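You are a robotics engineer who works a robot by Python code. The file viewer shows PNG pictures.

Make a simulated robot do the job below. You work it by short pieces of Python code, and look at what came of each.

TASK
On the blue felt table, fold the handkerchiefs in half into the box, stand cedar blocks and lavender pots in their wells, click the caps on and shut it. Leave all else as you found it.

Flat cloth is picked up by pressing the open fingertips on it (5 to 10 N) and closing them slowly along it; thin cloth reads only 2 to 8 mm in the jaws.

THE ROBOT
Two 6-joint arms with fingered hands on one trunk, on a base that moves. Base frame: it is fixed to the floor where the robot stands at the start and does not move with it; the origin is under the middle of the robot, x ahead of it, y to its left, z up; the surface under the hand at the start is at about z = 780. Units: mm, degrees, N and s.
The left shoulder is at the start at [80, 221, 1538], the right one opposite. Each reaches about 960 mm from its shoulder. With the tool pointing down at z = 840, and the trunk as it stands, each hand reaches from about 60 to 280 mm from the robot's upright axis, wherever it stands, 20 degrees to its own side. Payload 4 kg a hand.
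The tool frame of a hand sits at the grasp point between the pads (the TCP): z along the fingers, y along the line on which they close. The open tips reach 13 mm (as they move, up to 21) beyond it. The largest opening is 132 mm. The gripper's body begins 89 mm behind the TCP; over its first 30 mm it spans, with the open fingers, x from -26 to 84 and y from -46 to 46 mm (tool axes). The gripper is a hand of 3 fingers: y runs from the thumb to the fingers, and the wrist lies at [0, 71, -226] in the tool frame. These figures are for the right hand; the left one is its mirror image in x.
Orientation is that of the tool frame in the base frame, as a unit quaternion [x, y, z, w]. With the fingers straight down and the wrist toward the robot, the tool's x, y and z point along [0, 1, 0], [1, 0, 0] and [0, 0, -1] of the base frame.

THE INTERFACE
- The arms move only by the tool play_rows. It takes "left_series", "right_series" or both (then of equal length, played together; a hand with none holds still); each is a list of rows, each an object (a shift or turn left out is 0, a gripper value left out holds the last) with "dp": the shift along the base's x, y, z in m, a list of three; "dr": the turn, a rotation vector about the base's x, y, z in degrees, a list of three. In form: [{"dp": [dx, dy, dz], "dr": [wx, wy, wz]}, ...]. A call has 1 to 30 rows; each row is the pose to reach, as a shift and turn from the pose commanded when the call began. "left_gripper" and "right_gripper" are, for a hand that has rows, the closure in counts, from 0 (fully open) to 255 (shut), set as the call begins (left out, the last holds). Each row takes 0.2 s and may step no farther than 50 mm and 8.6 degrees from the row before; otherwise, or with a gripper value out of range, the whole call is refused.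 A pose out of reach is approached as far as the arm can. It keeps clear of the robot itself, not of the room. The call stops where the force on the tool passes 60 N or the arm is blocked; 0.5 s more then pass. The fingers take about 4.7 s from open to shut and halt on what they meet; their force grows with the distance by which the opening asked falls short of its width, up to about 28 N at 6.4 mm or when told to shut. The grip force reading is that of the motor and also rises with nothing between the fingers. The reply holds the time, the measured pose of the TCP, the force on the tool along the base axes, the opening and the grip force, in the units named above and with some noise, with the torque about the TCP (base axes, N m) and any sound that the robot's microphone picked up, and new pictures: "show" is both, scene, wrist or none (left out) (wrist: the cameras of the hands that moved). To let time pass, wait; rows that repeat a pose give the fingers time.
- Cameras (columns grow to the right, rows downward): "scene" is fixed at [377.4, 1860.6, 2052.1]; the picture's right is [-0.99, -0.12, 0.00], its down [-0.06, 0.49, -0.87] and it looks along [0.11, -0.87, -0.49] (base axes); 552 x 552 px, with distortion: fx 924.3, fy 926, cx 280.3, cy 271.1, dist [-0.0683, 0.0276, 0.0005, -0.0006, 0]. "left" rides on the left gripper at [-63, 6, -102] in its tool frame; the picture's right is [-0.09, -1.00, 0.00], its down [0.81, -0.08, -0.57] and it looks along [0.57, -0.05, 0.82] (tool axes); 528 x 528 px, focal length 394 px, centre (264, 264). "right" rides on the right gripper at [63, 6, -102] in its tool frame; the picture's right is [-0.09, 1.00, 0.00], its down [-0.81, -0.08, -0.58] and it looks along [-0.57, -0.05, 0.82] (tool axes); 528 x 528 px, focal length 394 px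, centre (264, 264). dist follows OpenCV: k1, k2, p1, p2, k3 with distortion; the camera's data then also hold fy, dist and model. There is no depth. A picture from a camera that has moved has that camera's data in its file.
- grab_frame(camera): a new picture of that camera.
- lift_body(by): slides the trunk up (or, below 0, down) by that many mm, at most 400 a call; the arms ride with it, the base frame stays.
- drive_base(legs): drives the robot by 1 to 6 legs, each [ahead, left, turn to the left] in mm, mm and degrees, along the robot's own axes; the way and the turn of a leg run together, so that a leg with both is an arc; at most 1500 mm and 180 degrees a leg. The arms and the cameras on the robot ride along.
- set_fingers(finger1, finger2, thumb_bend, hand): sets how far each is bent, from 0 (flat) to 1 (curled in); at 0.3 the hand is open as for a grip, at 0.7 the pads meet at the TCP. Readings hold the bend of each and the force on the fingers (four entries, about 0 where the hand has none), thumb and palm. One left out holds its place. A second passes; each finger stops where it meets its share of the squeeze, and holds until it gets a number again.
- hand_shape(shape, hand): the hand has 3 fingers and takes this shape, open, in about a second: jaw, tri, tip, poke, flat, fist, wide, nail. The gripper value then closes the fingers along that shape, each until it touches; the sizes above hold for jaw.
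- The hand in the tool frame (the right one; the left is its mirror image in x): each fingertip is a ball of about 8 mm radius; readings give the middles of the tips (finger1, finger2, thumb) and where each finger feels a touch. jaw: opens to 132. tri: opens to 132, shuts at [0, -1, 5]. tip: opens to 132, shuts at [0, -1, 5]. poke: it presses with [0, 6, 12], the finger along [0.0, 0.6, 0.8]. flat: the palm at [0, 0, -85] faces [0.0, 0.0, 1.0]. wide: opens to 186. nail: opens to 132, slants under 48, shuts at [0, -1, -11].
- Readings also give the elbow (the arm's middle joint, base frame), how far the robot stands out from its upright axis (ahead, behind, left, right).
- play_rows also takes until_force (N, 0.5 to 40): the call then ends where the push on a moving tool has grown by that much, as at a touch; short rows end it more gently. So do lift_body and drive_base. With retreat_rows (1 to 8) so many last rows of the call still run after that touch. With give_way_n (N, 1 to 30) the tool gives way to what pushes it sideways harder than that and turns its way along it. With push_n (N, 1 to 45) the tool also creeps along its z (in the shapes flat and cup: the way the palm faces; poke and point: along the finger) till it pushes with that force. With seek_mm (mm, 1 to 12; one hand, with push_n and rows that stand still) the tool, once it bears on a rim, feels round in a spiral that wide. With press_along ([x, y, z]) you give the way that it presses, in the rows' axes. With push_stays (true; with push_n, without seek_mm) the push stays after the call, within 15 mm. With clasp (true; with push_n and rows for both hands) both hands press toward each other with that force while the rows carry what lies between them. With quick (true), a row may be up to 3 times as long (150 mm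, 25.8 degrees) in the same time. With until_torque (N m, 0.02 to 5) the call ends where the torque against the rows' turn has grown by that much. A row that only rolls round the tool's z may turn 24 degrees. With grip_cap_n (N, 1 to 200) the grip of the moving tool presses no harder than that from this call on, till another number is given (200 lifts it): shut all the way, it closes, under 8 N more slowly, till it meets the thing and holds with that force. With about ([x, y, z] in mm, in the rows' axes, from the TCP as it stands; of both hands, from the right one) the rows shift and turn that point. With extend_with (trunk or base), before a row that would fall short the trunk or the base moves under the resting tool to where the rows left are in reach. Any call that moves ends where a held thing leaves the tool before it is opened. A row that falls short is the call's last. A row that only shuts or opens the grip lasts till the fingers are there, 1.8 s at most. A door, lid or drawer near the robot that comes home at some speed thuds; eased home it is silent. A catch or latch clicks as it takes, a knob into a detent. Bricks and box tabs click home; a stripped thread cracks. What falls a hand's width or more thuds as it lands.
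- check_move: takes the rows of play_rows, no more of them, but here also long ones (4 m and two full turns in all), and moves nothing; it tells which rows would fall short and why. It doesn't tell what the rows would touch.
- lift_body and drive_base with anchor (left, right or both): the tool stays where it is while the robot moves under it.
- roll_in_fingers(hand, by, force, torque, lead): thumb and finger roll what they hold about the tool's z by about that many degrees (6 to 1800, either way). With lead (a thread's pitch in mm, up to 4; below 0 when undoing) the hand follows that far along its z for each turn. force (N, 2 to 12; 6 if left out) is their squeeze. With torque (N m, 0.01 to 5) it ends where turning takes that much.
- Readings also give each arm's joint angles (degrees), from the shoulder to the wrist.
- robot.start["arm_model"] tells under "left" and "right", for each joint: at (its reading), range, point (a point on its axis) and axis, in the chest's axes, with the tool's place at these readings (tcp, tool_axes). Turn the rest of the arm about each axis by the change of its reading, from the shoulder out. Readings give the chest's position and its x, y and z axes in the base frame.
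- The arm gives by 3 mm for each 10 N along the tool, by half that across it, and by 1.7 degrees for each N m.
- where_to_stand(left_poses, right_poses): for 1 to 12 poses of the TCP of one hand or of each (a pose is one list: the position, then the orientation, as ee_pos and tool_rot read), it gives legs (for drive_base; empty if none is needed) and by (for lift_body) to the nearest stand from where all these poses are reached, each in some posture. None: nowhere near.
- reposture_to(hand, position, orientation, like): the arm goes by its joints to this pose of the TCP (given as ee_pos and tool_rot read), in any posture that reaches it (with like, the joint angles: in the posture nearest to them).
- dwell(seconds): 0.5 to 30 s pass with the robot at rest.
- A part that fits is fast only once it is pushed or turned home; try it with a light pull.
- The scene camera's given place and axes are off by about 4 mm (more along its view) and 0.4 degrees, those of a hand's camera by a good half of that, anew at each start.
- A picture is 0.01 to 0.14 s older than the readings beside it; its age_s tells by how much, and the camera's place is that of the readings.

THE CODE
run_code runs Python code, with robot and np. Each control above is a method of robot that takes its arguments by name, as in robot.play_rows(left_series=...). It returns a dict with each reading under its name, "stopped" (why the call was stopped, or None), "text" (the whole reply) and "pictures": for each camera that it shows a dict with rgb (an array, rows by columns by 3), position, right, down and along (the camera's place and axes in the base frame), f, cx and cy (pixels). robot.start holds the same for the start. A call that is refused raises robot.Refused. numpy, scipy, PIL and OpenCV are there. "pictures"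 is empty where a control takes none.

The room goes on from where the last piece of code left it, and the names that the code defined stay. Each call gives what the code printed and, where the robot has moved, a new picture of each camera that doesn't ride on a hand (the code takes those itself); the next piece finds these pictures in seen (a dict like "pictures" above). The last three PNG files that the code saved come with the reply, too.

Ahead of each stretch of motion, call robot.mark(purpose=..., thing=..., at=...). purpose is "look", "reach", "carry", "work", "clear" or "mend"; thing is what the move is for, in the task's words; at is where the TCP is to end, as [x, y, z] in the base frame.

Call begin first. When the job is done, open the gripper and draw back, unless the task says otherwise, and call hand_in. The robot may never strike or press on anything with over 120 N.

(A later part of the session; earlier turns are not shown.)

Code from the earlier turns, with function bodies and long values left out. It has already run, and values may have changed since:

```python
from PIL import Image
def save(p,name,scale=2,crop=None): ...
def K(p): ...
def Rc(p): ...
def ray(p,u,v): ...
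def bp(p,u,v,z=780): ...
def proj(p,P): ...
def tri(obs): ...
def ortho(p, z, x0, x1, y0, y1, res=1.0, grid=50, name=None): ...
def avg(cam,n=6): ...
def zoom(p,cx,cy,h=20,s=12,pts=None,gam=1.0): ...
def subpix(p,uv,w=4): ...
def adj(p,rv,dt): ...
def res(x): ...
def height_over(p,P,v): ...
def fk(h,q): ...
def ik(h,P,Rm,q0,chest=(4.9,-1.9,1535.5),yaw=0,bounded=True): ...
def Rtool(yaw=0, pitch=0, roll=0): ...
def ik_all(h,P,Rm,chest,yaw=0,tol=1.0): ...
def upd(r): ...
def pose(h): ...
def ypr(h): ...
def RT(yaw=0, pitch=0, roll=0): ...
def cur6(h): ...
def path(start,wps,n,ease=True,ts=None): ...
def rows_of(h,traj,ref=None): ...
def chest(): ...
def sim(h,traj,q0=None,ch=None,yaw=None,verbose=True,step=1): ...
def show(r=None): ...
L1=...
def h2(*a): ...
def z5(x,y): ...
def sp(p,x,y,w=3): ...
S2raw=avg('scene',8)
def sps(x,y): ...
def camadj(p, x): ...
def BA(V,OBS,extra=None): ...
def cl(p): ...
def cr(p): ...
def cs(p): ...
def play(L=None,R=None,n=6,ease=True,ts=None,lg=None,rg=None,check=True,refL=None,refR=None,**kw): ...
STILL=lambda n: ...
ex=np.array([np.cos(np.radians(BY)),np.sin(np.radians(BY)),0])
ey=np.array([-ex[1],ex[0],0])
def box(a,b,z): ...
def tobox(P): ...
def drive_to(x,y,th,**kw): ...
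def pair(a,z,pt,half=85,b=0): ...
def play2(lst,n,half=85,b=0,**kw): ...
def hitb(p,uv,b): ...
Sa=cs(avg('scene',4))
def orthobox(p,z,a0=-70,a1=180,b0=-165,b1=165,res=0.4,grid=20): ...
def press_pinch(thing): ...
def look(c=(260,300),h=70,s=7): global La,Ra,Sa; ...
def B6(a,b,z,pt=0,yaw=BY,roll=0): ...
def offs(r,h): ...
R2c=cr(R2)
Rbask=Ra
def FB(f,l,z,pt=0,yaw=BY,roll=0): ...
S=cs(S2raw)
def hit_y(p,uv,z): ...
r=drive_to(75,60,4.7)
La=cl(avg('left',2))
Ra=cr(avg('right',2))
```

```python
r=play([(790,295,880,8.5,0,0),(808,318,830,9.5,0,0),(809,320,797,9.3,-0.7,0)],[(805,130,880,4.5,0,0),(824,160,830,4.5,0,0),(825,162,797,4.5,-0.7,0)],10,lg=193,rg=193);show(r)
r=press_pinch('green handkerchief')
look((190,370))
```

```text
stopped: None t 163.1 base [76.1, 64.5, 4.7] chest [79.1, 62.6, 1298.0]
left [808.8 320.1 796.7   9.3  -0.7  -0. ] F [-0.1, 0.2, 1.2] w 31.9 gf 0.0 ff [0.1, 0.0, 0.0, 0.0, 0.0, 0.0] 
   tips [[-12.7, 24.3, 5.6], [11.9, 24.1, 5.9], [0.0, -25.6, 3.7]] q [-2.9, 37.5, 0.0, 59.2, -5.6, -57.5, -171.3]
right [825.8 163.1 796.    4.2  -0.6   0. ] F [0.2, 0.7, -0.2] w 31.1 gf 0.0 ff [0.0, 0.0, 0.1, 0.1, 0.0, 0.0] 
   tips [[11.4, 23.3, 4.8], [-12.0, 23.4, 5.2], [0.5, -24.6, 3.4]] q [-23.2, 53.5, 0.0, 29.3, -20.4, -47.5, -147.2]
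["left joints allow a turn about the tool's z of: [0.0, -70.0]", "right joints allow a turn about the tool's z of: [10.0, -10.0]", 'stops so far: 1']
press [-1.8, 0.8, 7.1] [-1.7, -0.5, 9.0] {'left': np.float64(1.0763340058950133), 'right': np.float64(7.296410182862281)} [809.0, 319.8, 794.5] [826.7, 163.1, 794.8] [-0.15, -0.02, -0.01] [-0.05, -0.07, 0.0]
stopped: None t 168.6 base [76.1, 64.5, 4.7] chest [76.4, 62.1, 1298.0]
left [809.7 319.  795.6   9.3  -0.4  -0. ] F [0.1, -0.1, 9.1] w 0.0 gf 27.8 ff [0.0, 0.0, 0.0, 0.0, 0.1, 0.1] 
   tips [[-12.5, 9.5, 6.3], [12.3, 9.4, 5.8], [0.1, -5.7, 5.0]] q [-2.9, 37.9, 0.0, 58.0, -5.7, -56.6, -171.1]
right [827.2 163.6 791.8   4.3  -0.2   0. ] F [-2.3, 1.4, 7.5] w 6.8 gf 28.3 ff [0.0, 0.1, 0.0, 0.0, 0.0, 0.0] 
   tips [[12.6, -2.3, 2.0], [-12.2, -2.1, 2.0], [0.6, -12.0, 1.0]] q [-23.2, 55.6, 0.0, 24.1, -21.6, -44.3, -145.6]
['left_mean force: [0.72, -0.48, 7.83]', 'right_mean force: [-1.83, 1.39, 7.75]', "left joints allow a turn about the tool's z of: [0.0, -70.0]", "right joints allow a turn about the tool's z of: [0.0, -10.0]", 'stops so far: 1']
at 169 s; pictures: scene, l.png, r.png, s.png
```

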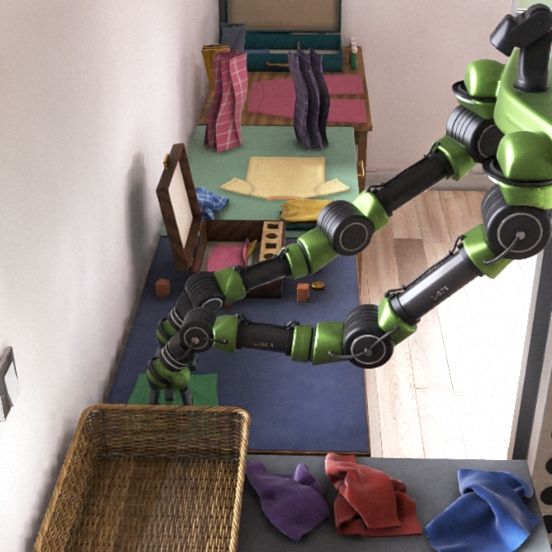

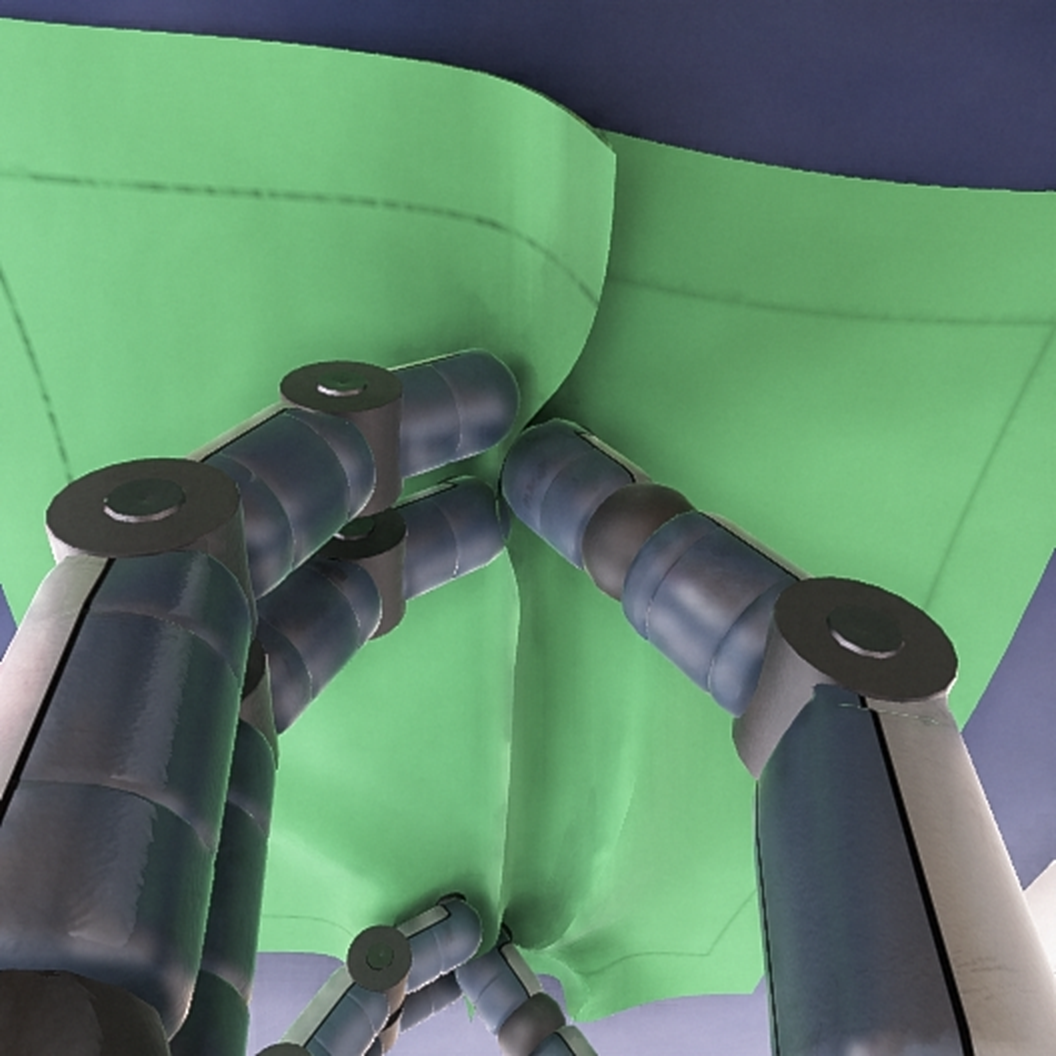

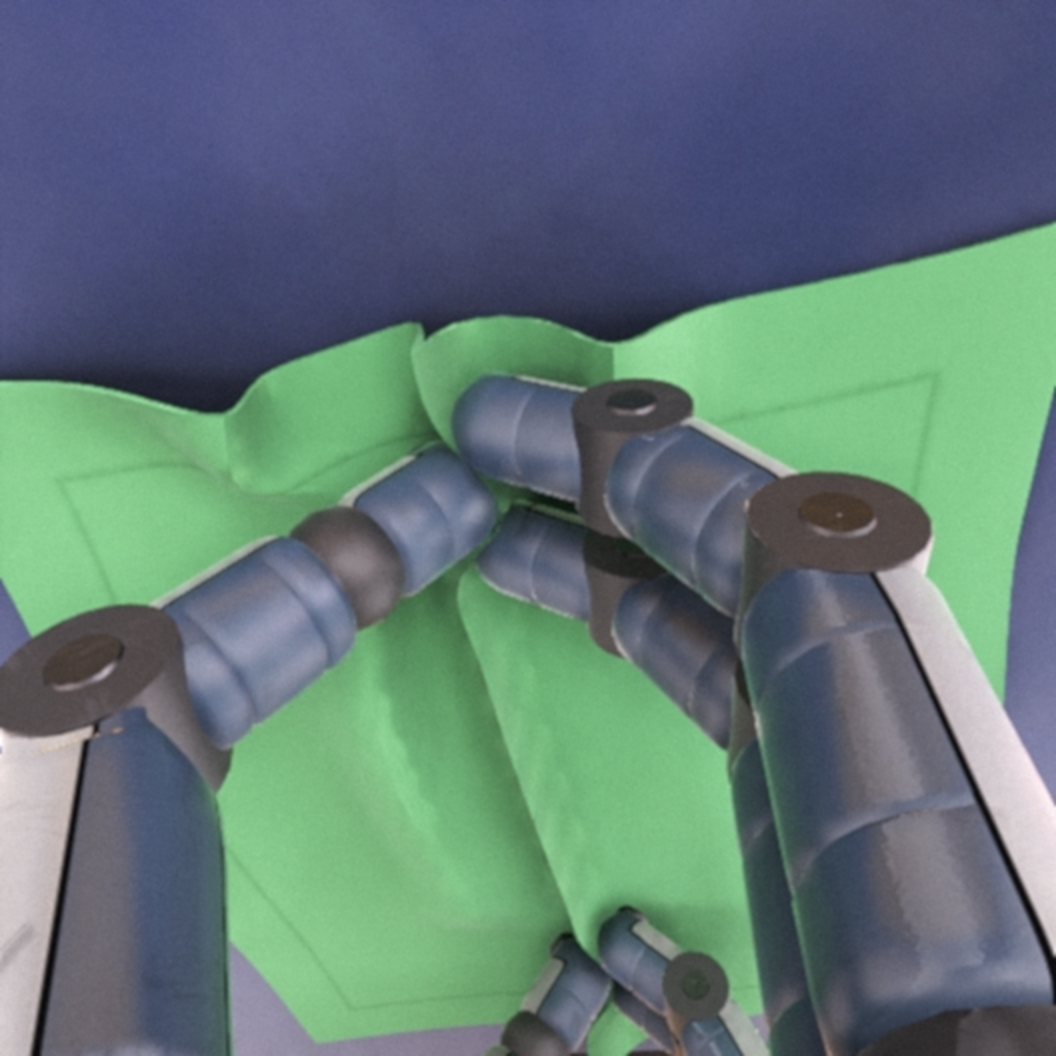

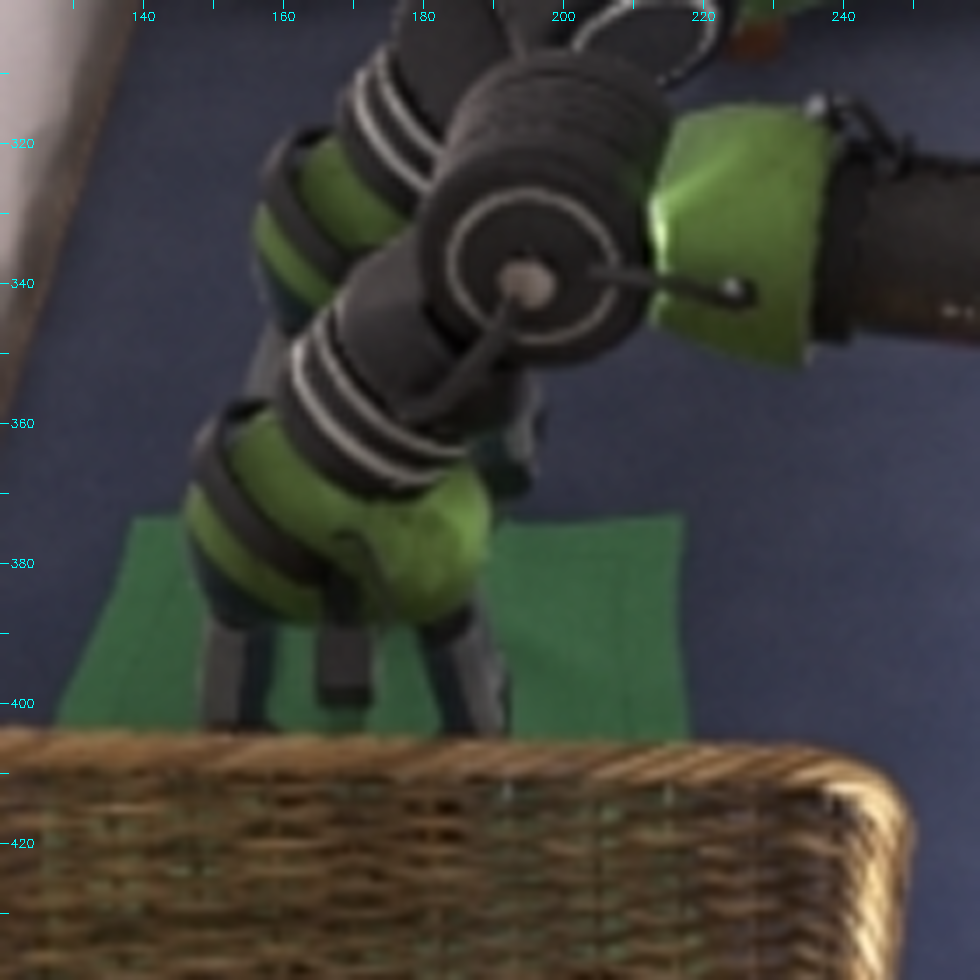

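```python
robot.mark(purpose='carry',thing='green handkerchief',at=[float(v) for v in FB(690,77.5,988)[:3]])
r=play([(807,311,850,9.3,0,0),(795,280,915,8,2,0),FB(690,77.5,988,8)],[(822,156,850,4.7,0,0),(808,125.5,915,4.7,2,0),FB(688,-77.5,988,8)],13);show(r)
look((215,330))
```

```text
stopped: None t 171.8 base [76.1, 64.5, 4.7] chest [78.4, 61.4, 1298.0]
left [756.5 198.  983.5   4.9   7.7   0.2] F [0.5, -2.9, 0.5] w 0.0 gf 27.8 ff [0.0, 0.0, 0.1, 0.0, 0.0, 0.1] 
   tips [[-11.9, 7.1, 5.4], [12.5, 7.3, 6.7], [-0.6, -5.4, 4.1]] q [-15.6, 33.9, 0.0, 96.2, -11.7, -83.5, -168.1]
right [765.6  41.6 984.    5.    7.6   0.1] F [0.0, 4.4, -0.5] w 6.2 gf 28.0 ff [0.1, 0.0, 0.0, 0.0, 0.0, 0.1] 
   tips [[12.6, -2.3, 2.0], [-12.2, -2.1, 2.0], [0.6, -12.0, 1.0]] q [-15.8, 33.6, 0.0, 97.0, -11.5, -84.0, -168.1]
["left joints allow a turn about the tool's z of: [0.0, -80.0]", "right joints allow a turn about the tool's z of: [80.0, 0.0]", 'stops so far: 1']
at 172 s; pictures: scene, l.png, r.png, s.png
```

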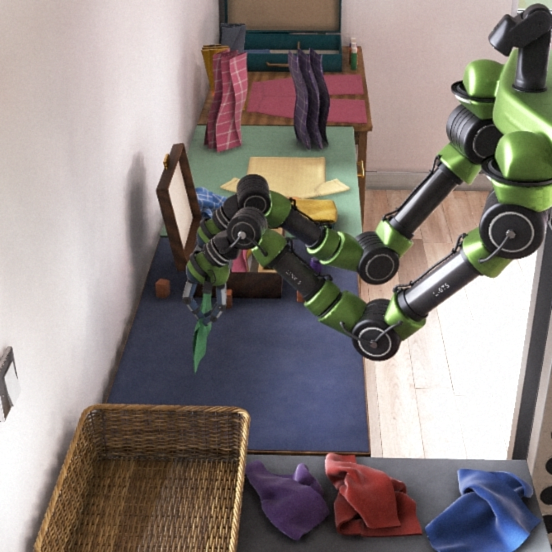

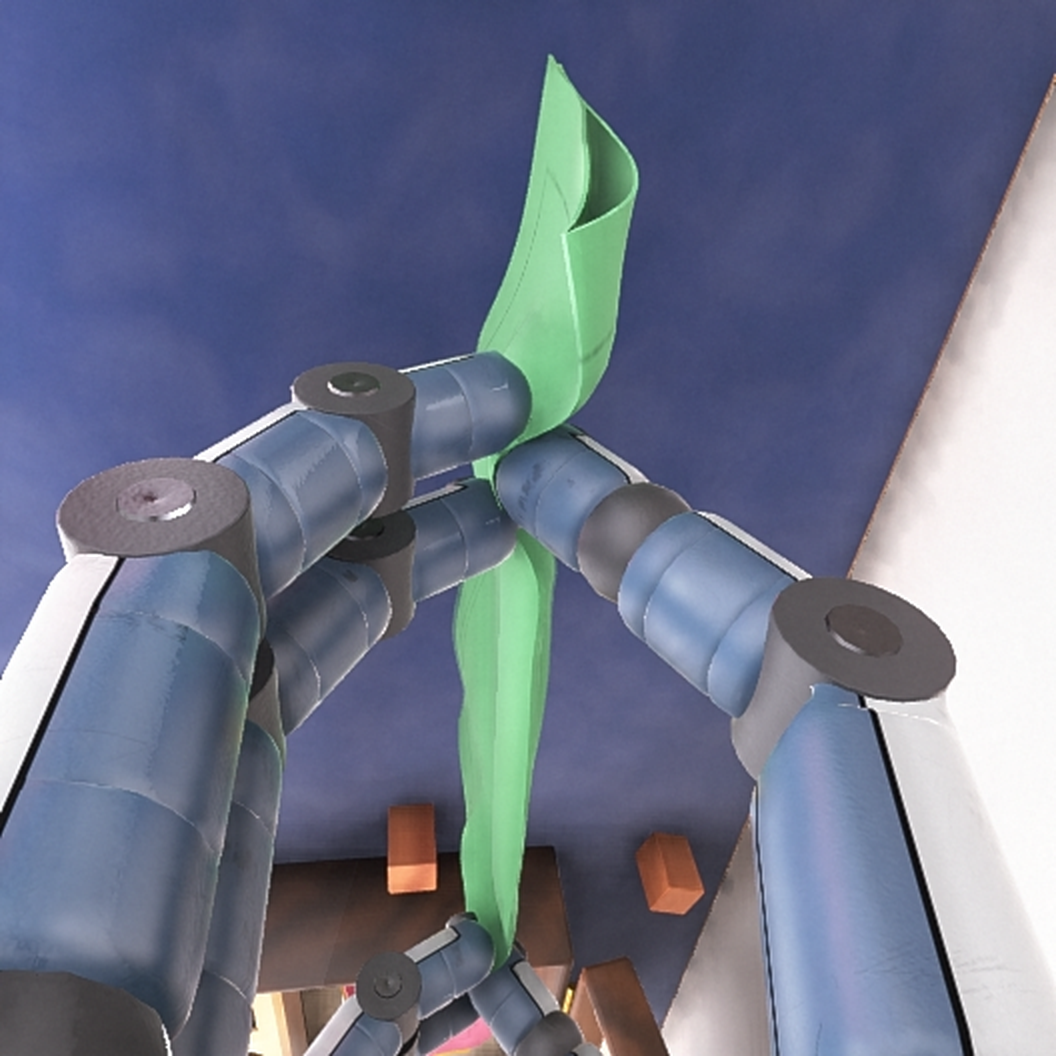

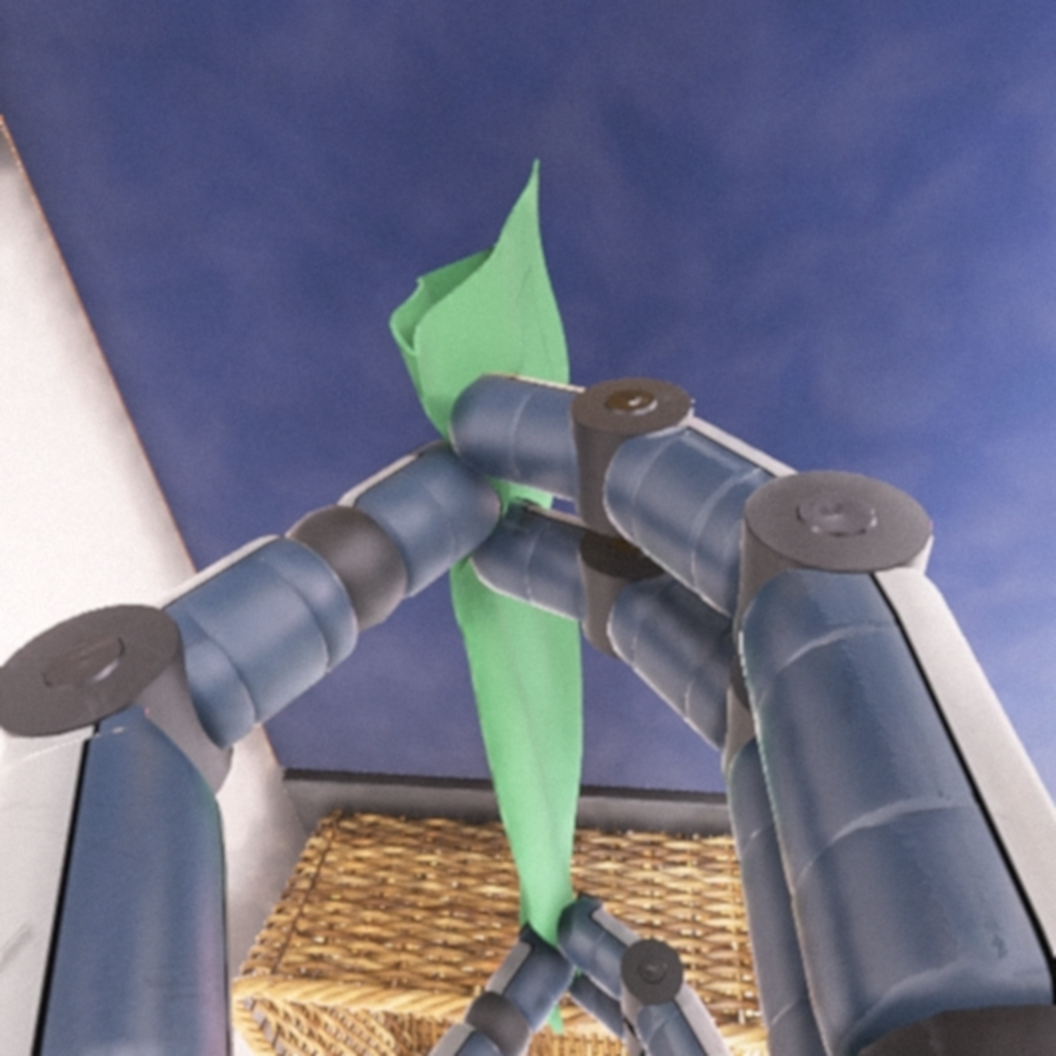

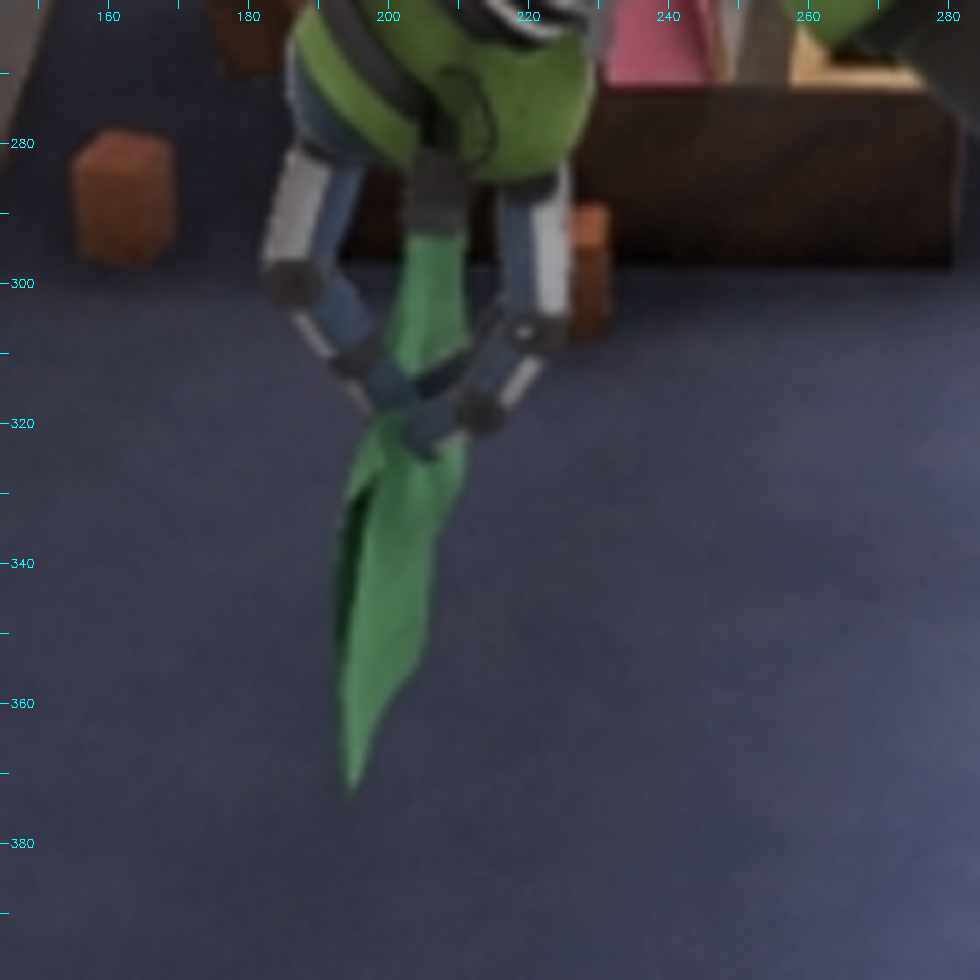

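```python
Lblk2=La;Sblk2=Sa
X,e=tri([(La,*h2(551,55)),(Sa,194.8,373.5)]);d=X-pose('left')[0];print(np.array([d@ex,d@ey,d[2]]),e)
r=drive_to(80,-440,4.7);show(r)
r=play2([(95,975,12),(125,935,15)],7,half=76,b=-12);show(r)
look((230,220))
```

```text
[  18.2   51.2 -119.3] [array([-1.3, -0.1]), array([-0.3, -0. ])]
stopped: None t 175.3 base [83.6, -443.1, 5.4] chest [86.4, -440.5, 1297.9]
left [ 762.7 -296.4  983.3    5.5    7.6    0.1] F [1.4, -2.5, 0.3] w 0.0 gf 28.1 ff [0.1, 0.1, 0.0, 0.0, 0.0, 0.1] 
   tips [[-11.9, 7.1, 5.4], [12.5, 7.3, 6.7], [-0.6, -5.4, 4.1]] q [-15.7, 34.0, 0.0, 96.2, -11.8, -83.6, -168.1]
right [ 773.7 -452.6  984.2    5.7    7.5   -0. ] F [-0.5, 3.5, -0.5] w 6.2 gf 27.4 ff [0.0, 0.1, 0.0, 0.0, 0.1, 0.1] 
   tips [[12.6, -2.3, 2.0], [-12.2, -2.1, 2.0], [0.6, -12.0, 1.0]] q [-15.8, 33.6, 0.0, 97.0, -11.5, -84.1, -168.1]
['stops so far: 1']
stopped: None t 177.9 base [83.6, -443.3, 5.4] chest [86.7, -442.6, 1298.0]
left [ 836.1 -307.   935.     4.6   14.9    0.1] F [0.3, 0.2, -0.2] w 0.0 gf 27.7 ff [0.0, 0.0, 0.0, 0.0, 0.1, 0.0] 
   tips [[-11.9, 7.1, 5.4], [12.5, 7.3, 6.7], [-0.6, -5.4, 4.1]] q [-15.8, 36.2, 0.0, 80.4, -13.8, -63.2, -165.1]
right [ 848.5 -458.6  934.6    4.6   15.1    0.3] F [-0.6, 1.3, -0.1] w 6.2 gf 28.0 ff [0.0, 0.1, 0.0, 0.1, 0.0, 0.1] 
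   tips [[12.6, -2.3, 2.0], [-12.2, -2.1, 2.0], [0.6, -12.0, 1.0]] q [-13.6, 34.9, 0.0, 82.6, -13.0, -63.7, -165.7]
["left joints allow a turn about the tool's z of: [0.0, -150.0]", "right joints allow a turn about the tool's z of: [120.0, 0.0]", 'stops so far: 1']
at 178 s; pictures: scene, l.png, r.png, s.png
```

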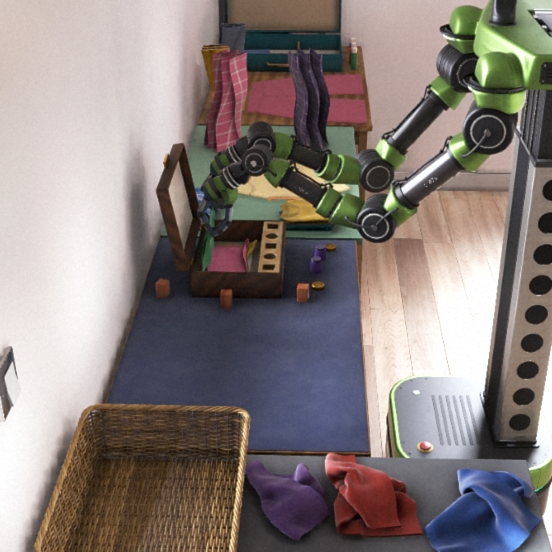

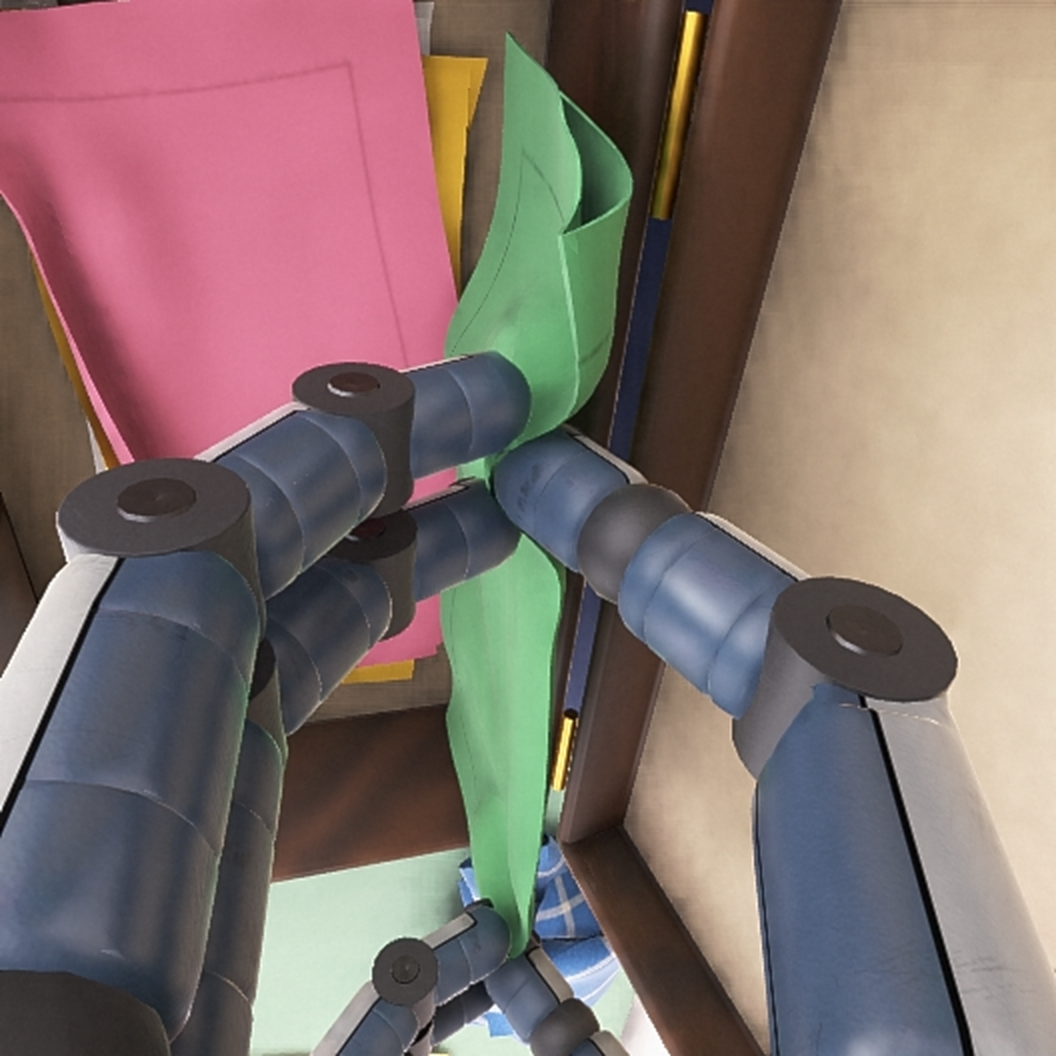

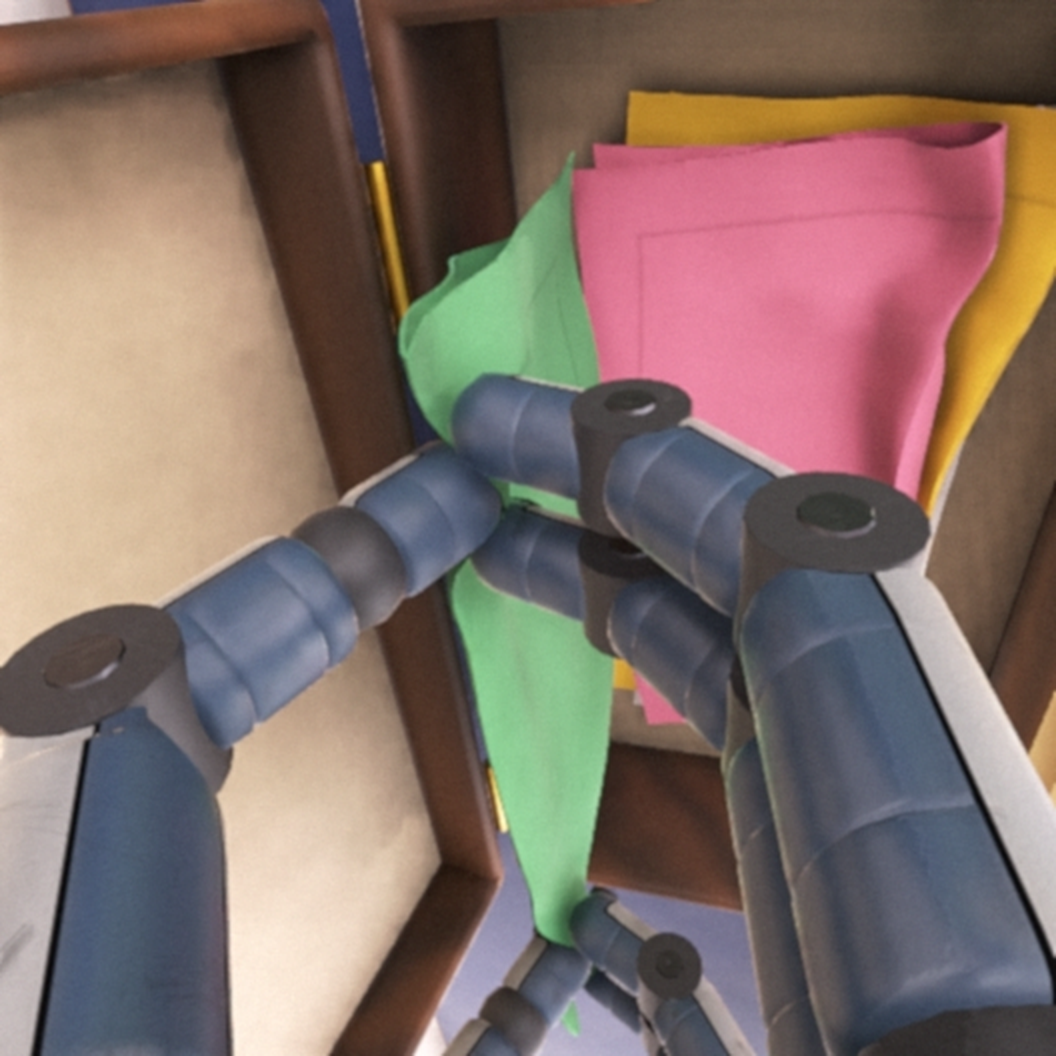

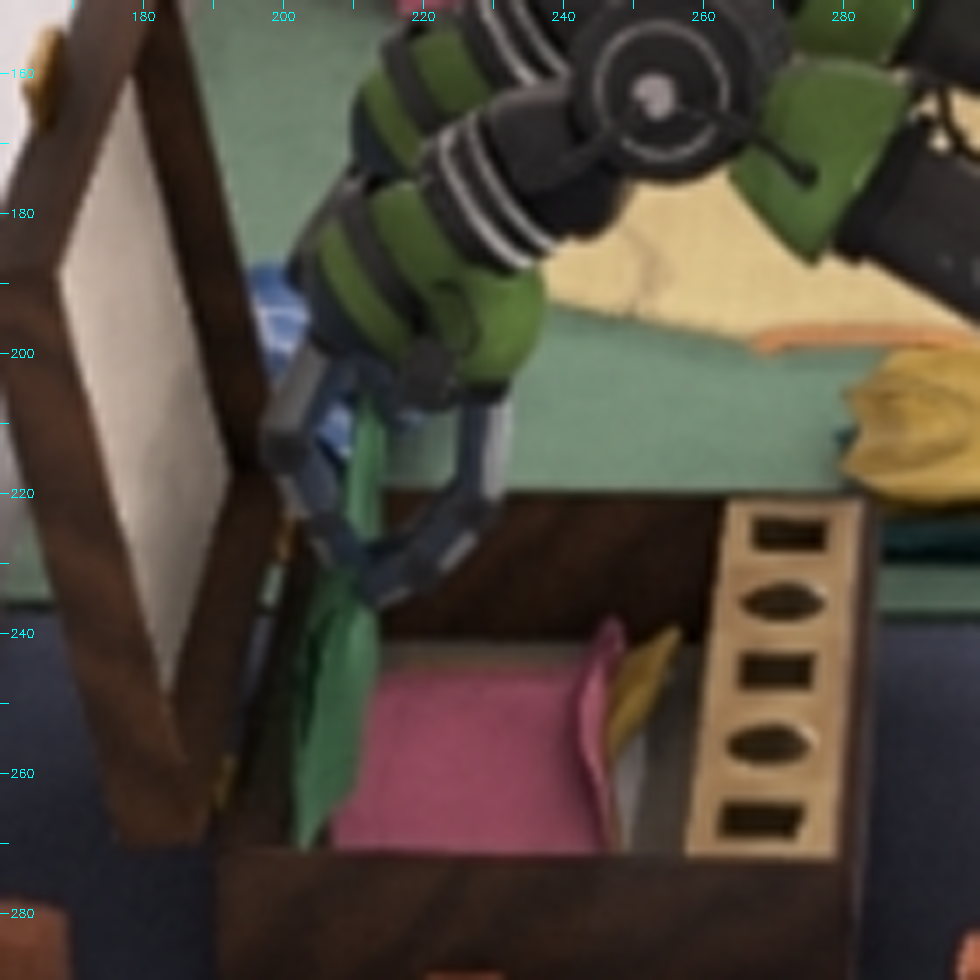

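```python
robot.mark(purpose='work',thing='green handkerchief',at=[float(v) for v in box(43,64,820)])
r=play2([(143,909,15)],3,half=76,b=-12)
r=play2([(126,899,13),(108,886,10),(91,870,5),(75,851,0),(59,833,-6),(42,820,-13)],14,half=76,b=-12);show(r)
look((230,240))
```

```text
stopped: None t 183.0 base [83.6, -443.3, 5.4] chest [86.7, -442.5, 1298.0]
left [ 753.8 -312.9  819.1    4.7  -12.7   -0.5] F [-0.2, 0.4, 1.0] w 0.0 gf 28.2 ff [0.0, 0.1, 0.0, 0.1, 0.1, 0.0] 
   tips [[-11.9, 7.1, 5.4], [12.5, 7.3, 6.7], [-0.6, -5.4, 4.1]] q [-14.9, 36.9, 0.0, 65.4, -6.4, -75.5, -165.6]
right [ 766.3 -464.1  820.2    4.8  -12.7    0.2] F [1.0, 1.0, 0.4] w 6.2 gf 28.1 ff [0.0, 0.0, 0.1, 0.0, 0.0, 0.1] 
   tips [[12.6, -2.3, 2.0], [-12.2, -2.1, 2.0], [0.6, -12.0, 1.0]] q [-13.1, 35.7, 0.0, 67.7, -6.3, -76.6, -166.2]
["left joints allow a turn about the tool's z of: [0.0, -80.0]", "right joints allow a turn about the tool's z of: [80.0, 0.0]", 'stops so far: 1']
at 183 s; pictures: scene, l.png, r.png, s.png
```

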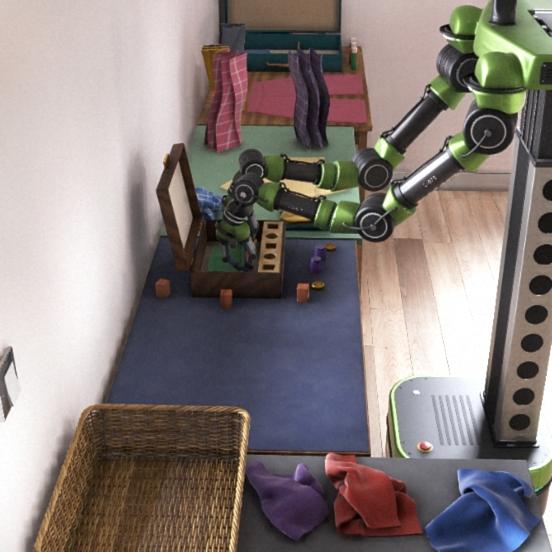

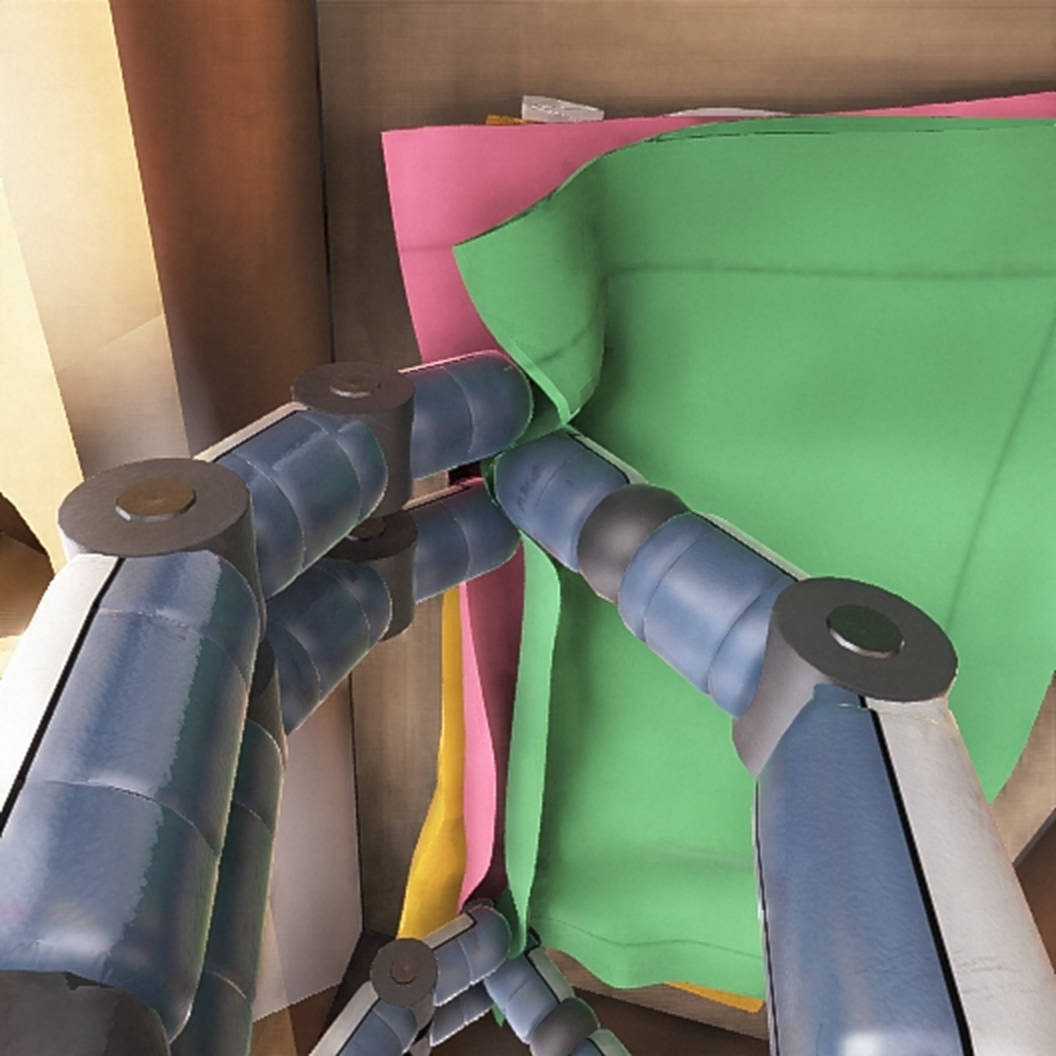

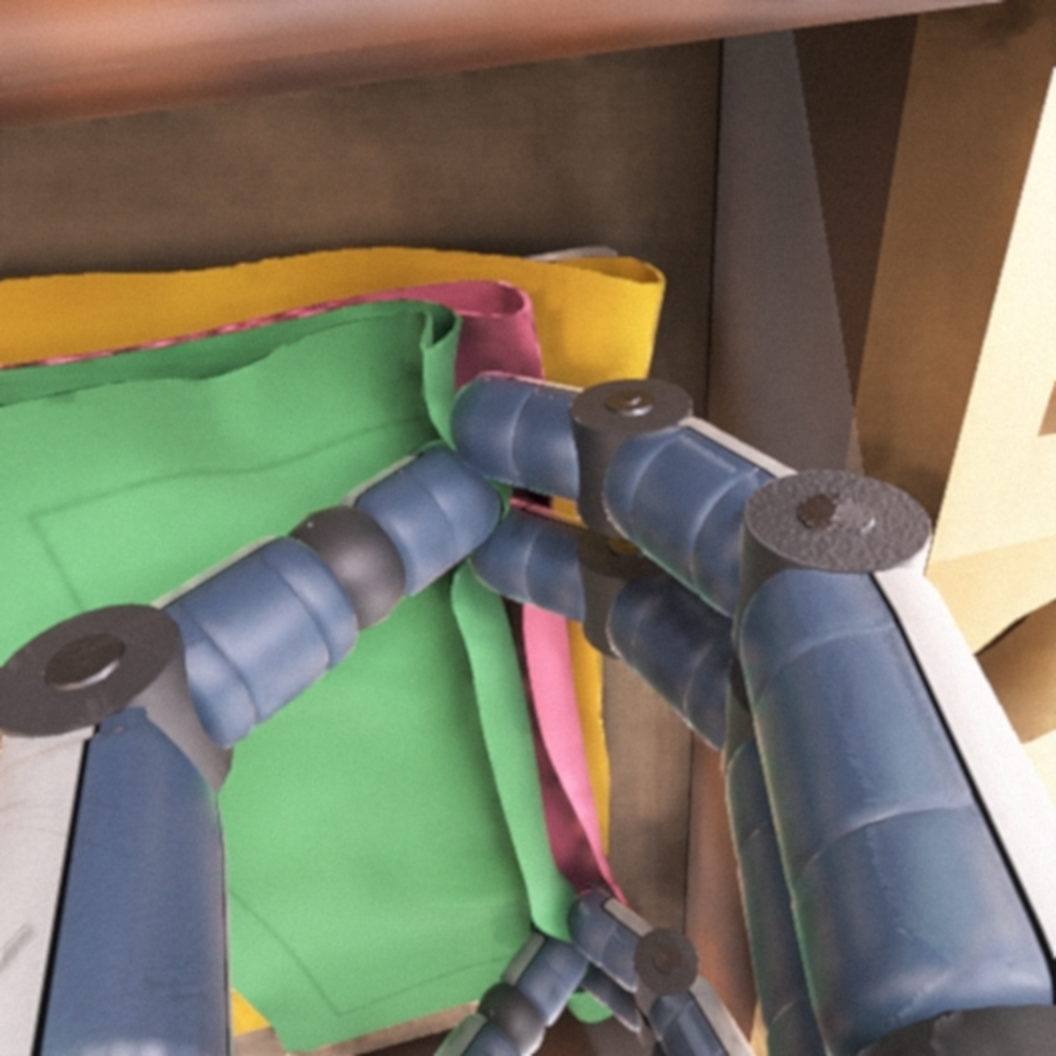

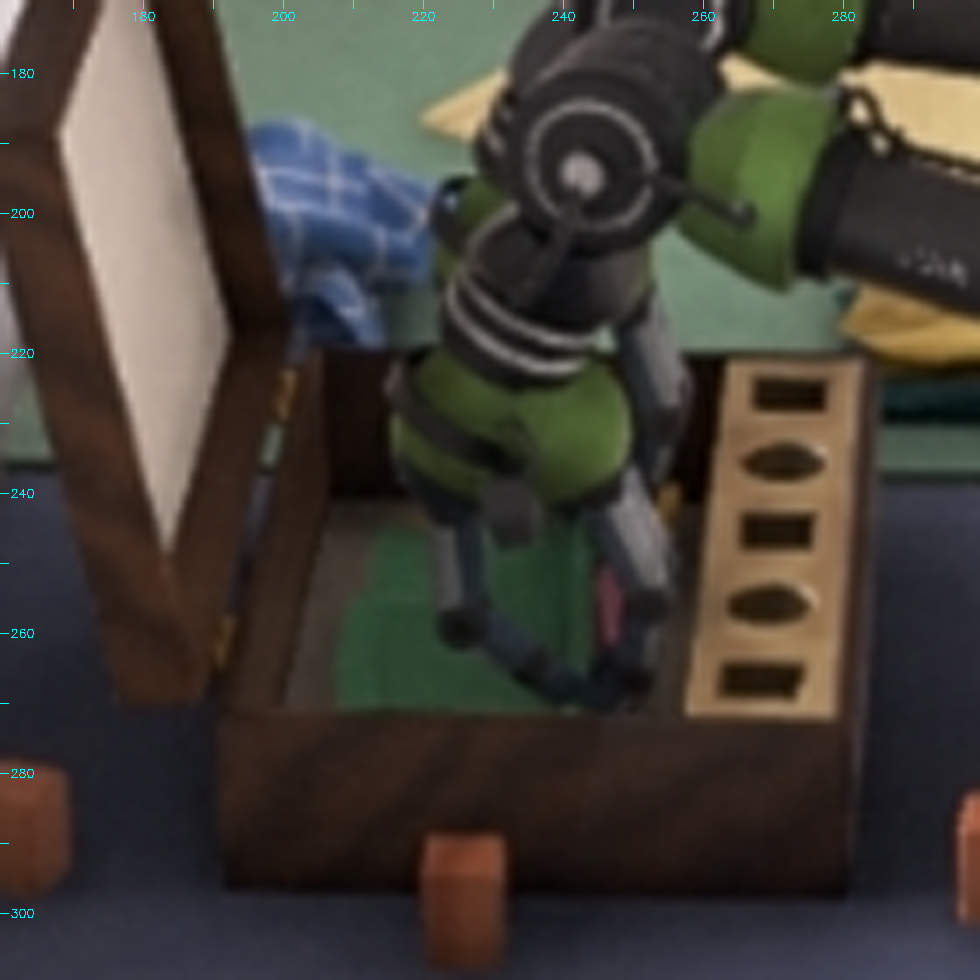

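```python
robot.mark(purpose='clear',thing='green handkerchief',at=[float(v) for v in box(40,64,915)])
r=play2([(41,823,-20)],4,half=76,b=-12,lg=214,rg=214);print(r['left_ft_force'],r['right_ft_force'])
r=play2([(32,827,-23),(26,843,-22),(35,915,0)],9,half=76,b=-12);show(r)
look((230,240))
Image.fromarray(np.vstack([orthobox(La,793,0),orthobox(Ra,793,0)])).save('s.png')
```

```text
[-0.6, 0.6, 0.9] [0.4, 0.5, 0.2]
stopped: None t 187.0 base [83.6, -443.3, 5.4] chest [86.5, -442.5, 1298.0]
left [ 746.4 -313.5  914.7    4.8   -0.1    0.3] F [-0.3, 0.2, 0.2] w 22.7 gf 0.1 ff [0.0, 0.0, 0.0, 0.0, 0.1, 0.0] 
   tips [[-11.4, 19.2, 4.7], [11.6, 18.7, 5.1], [0.6, -20.9, 4.3]] q [-16.7, 31.7, 0.0, 89.2, -10.6, -82.2, -166.3]
right [ 759.3 -463.9  914.6    4.7    0.     0.3] F [-0.2, 0.3, -0.5] w 20.5 gf 0.0 ff [0.0, 0.0, 0.0, 0.0, 0.0, 0.1] 
   tips [[11.5, 18.9, 5.2], [-12.4, 19.2, 5.2], [-0.6, -19.6, 4.4]] q [-14.6, 30.7, 0.0, 91.1, -9.7, -82.6, -166.7]
["left joints allow a turn about the tool's z of: [0.0, -80.0]", "right joints allow a turn about the tool's z of: [80.0, 0.0]", 'stops so far: 1']
at 187 s; pictures: scene, l.png, r.png, s.png
```

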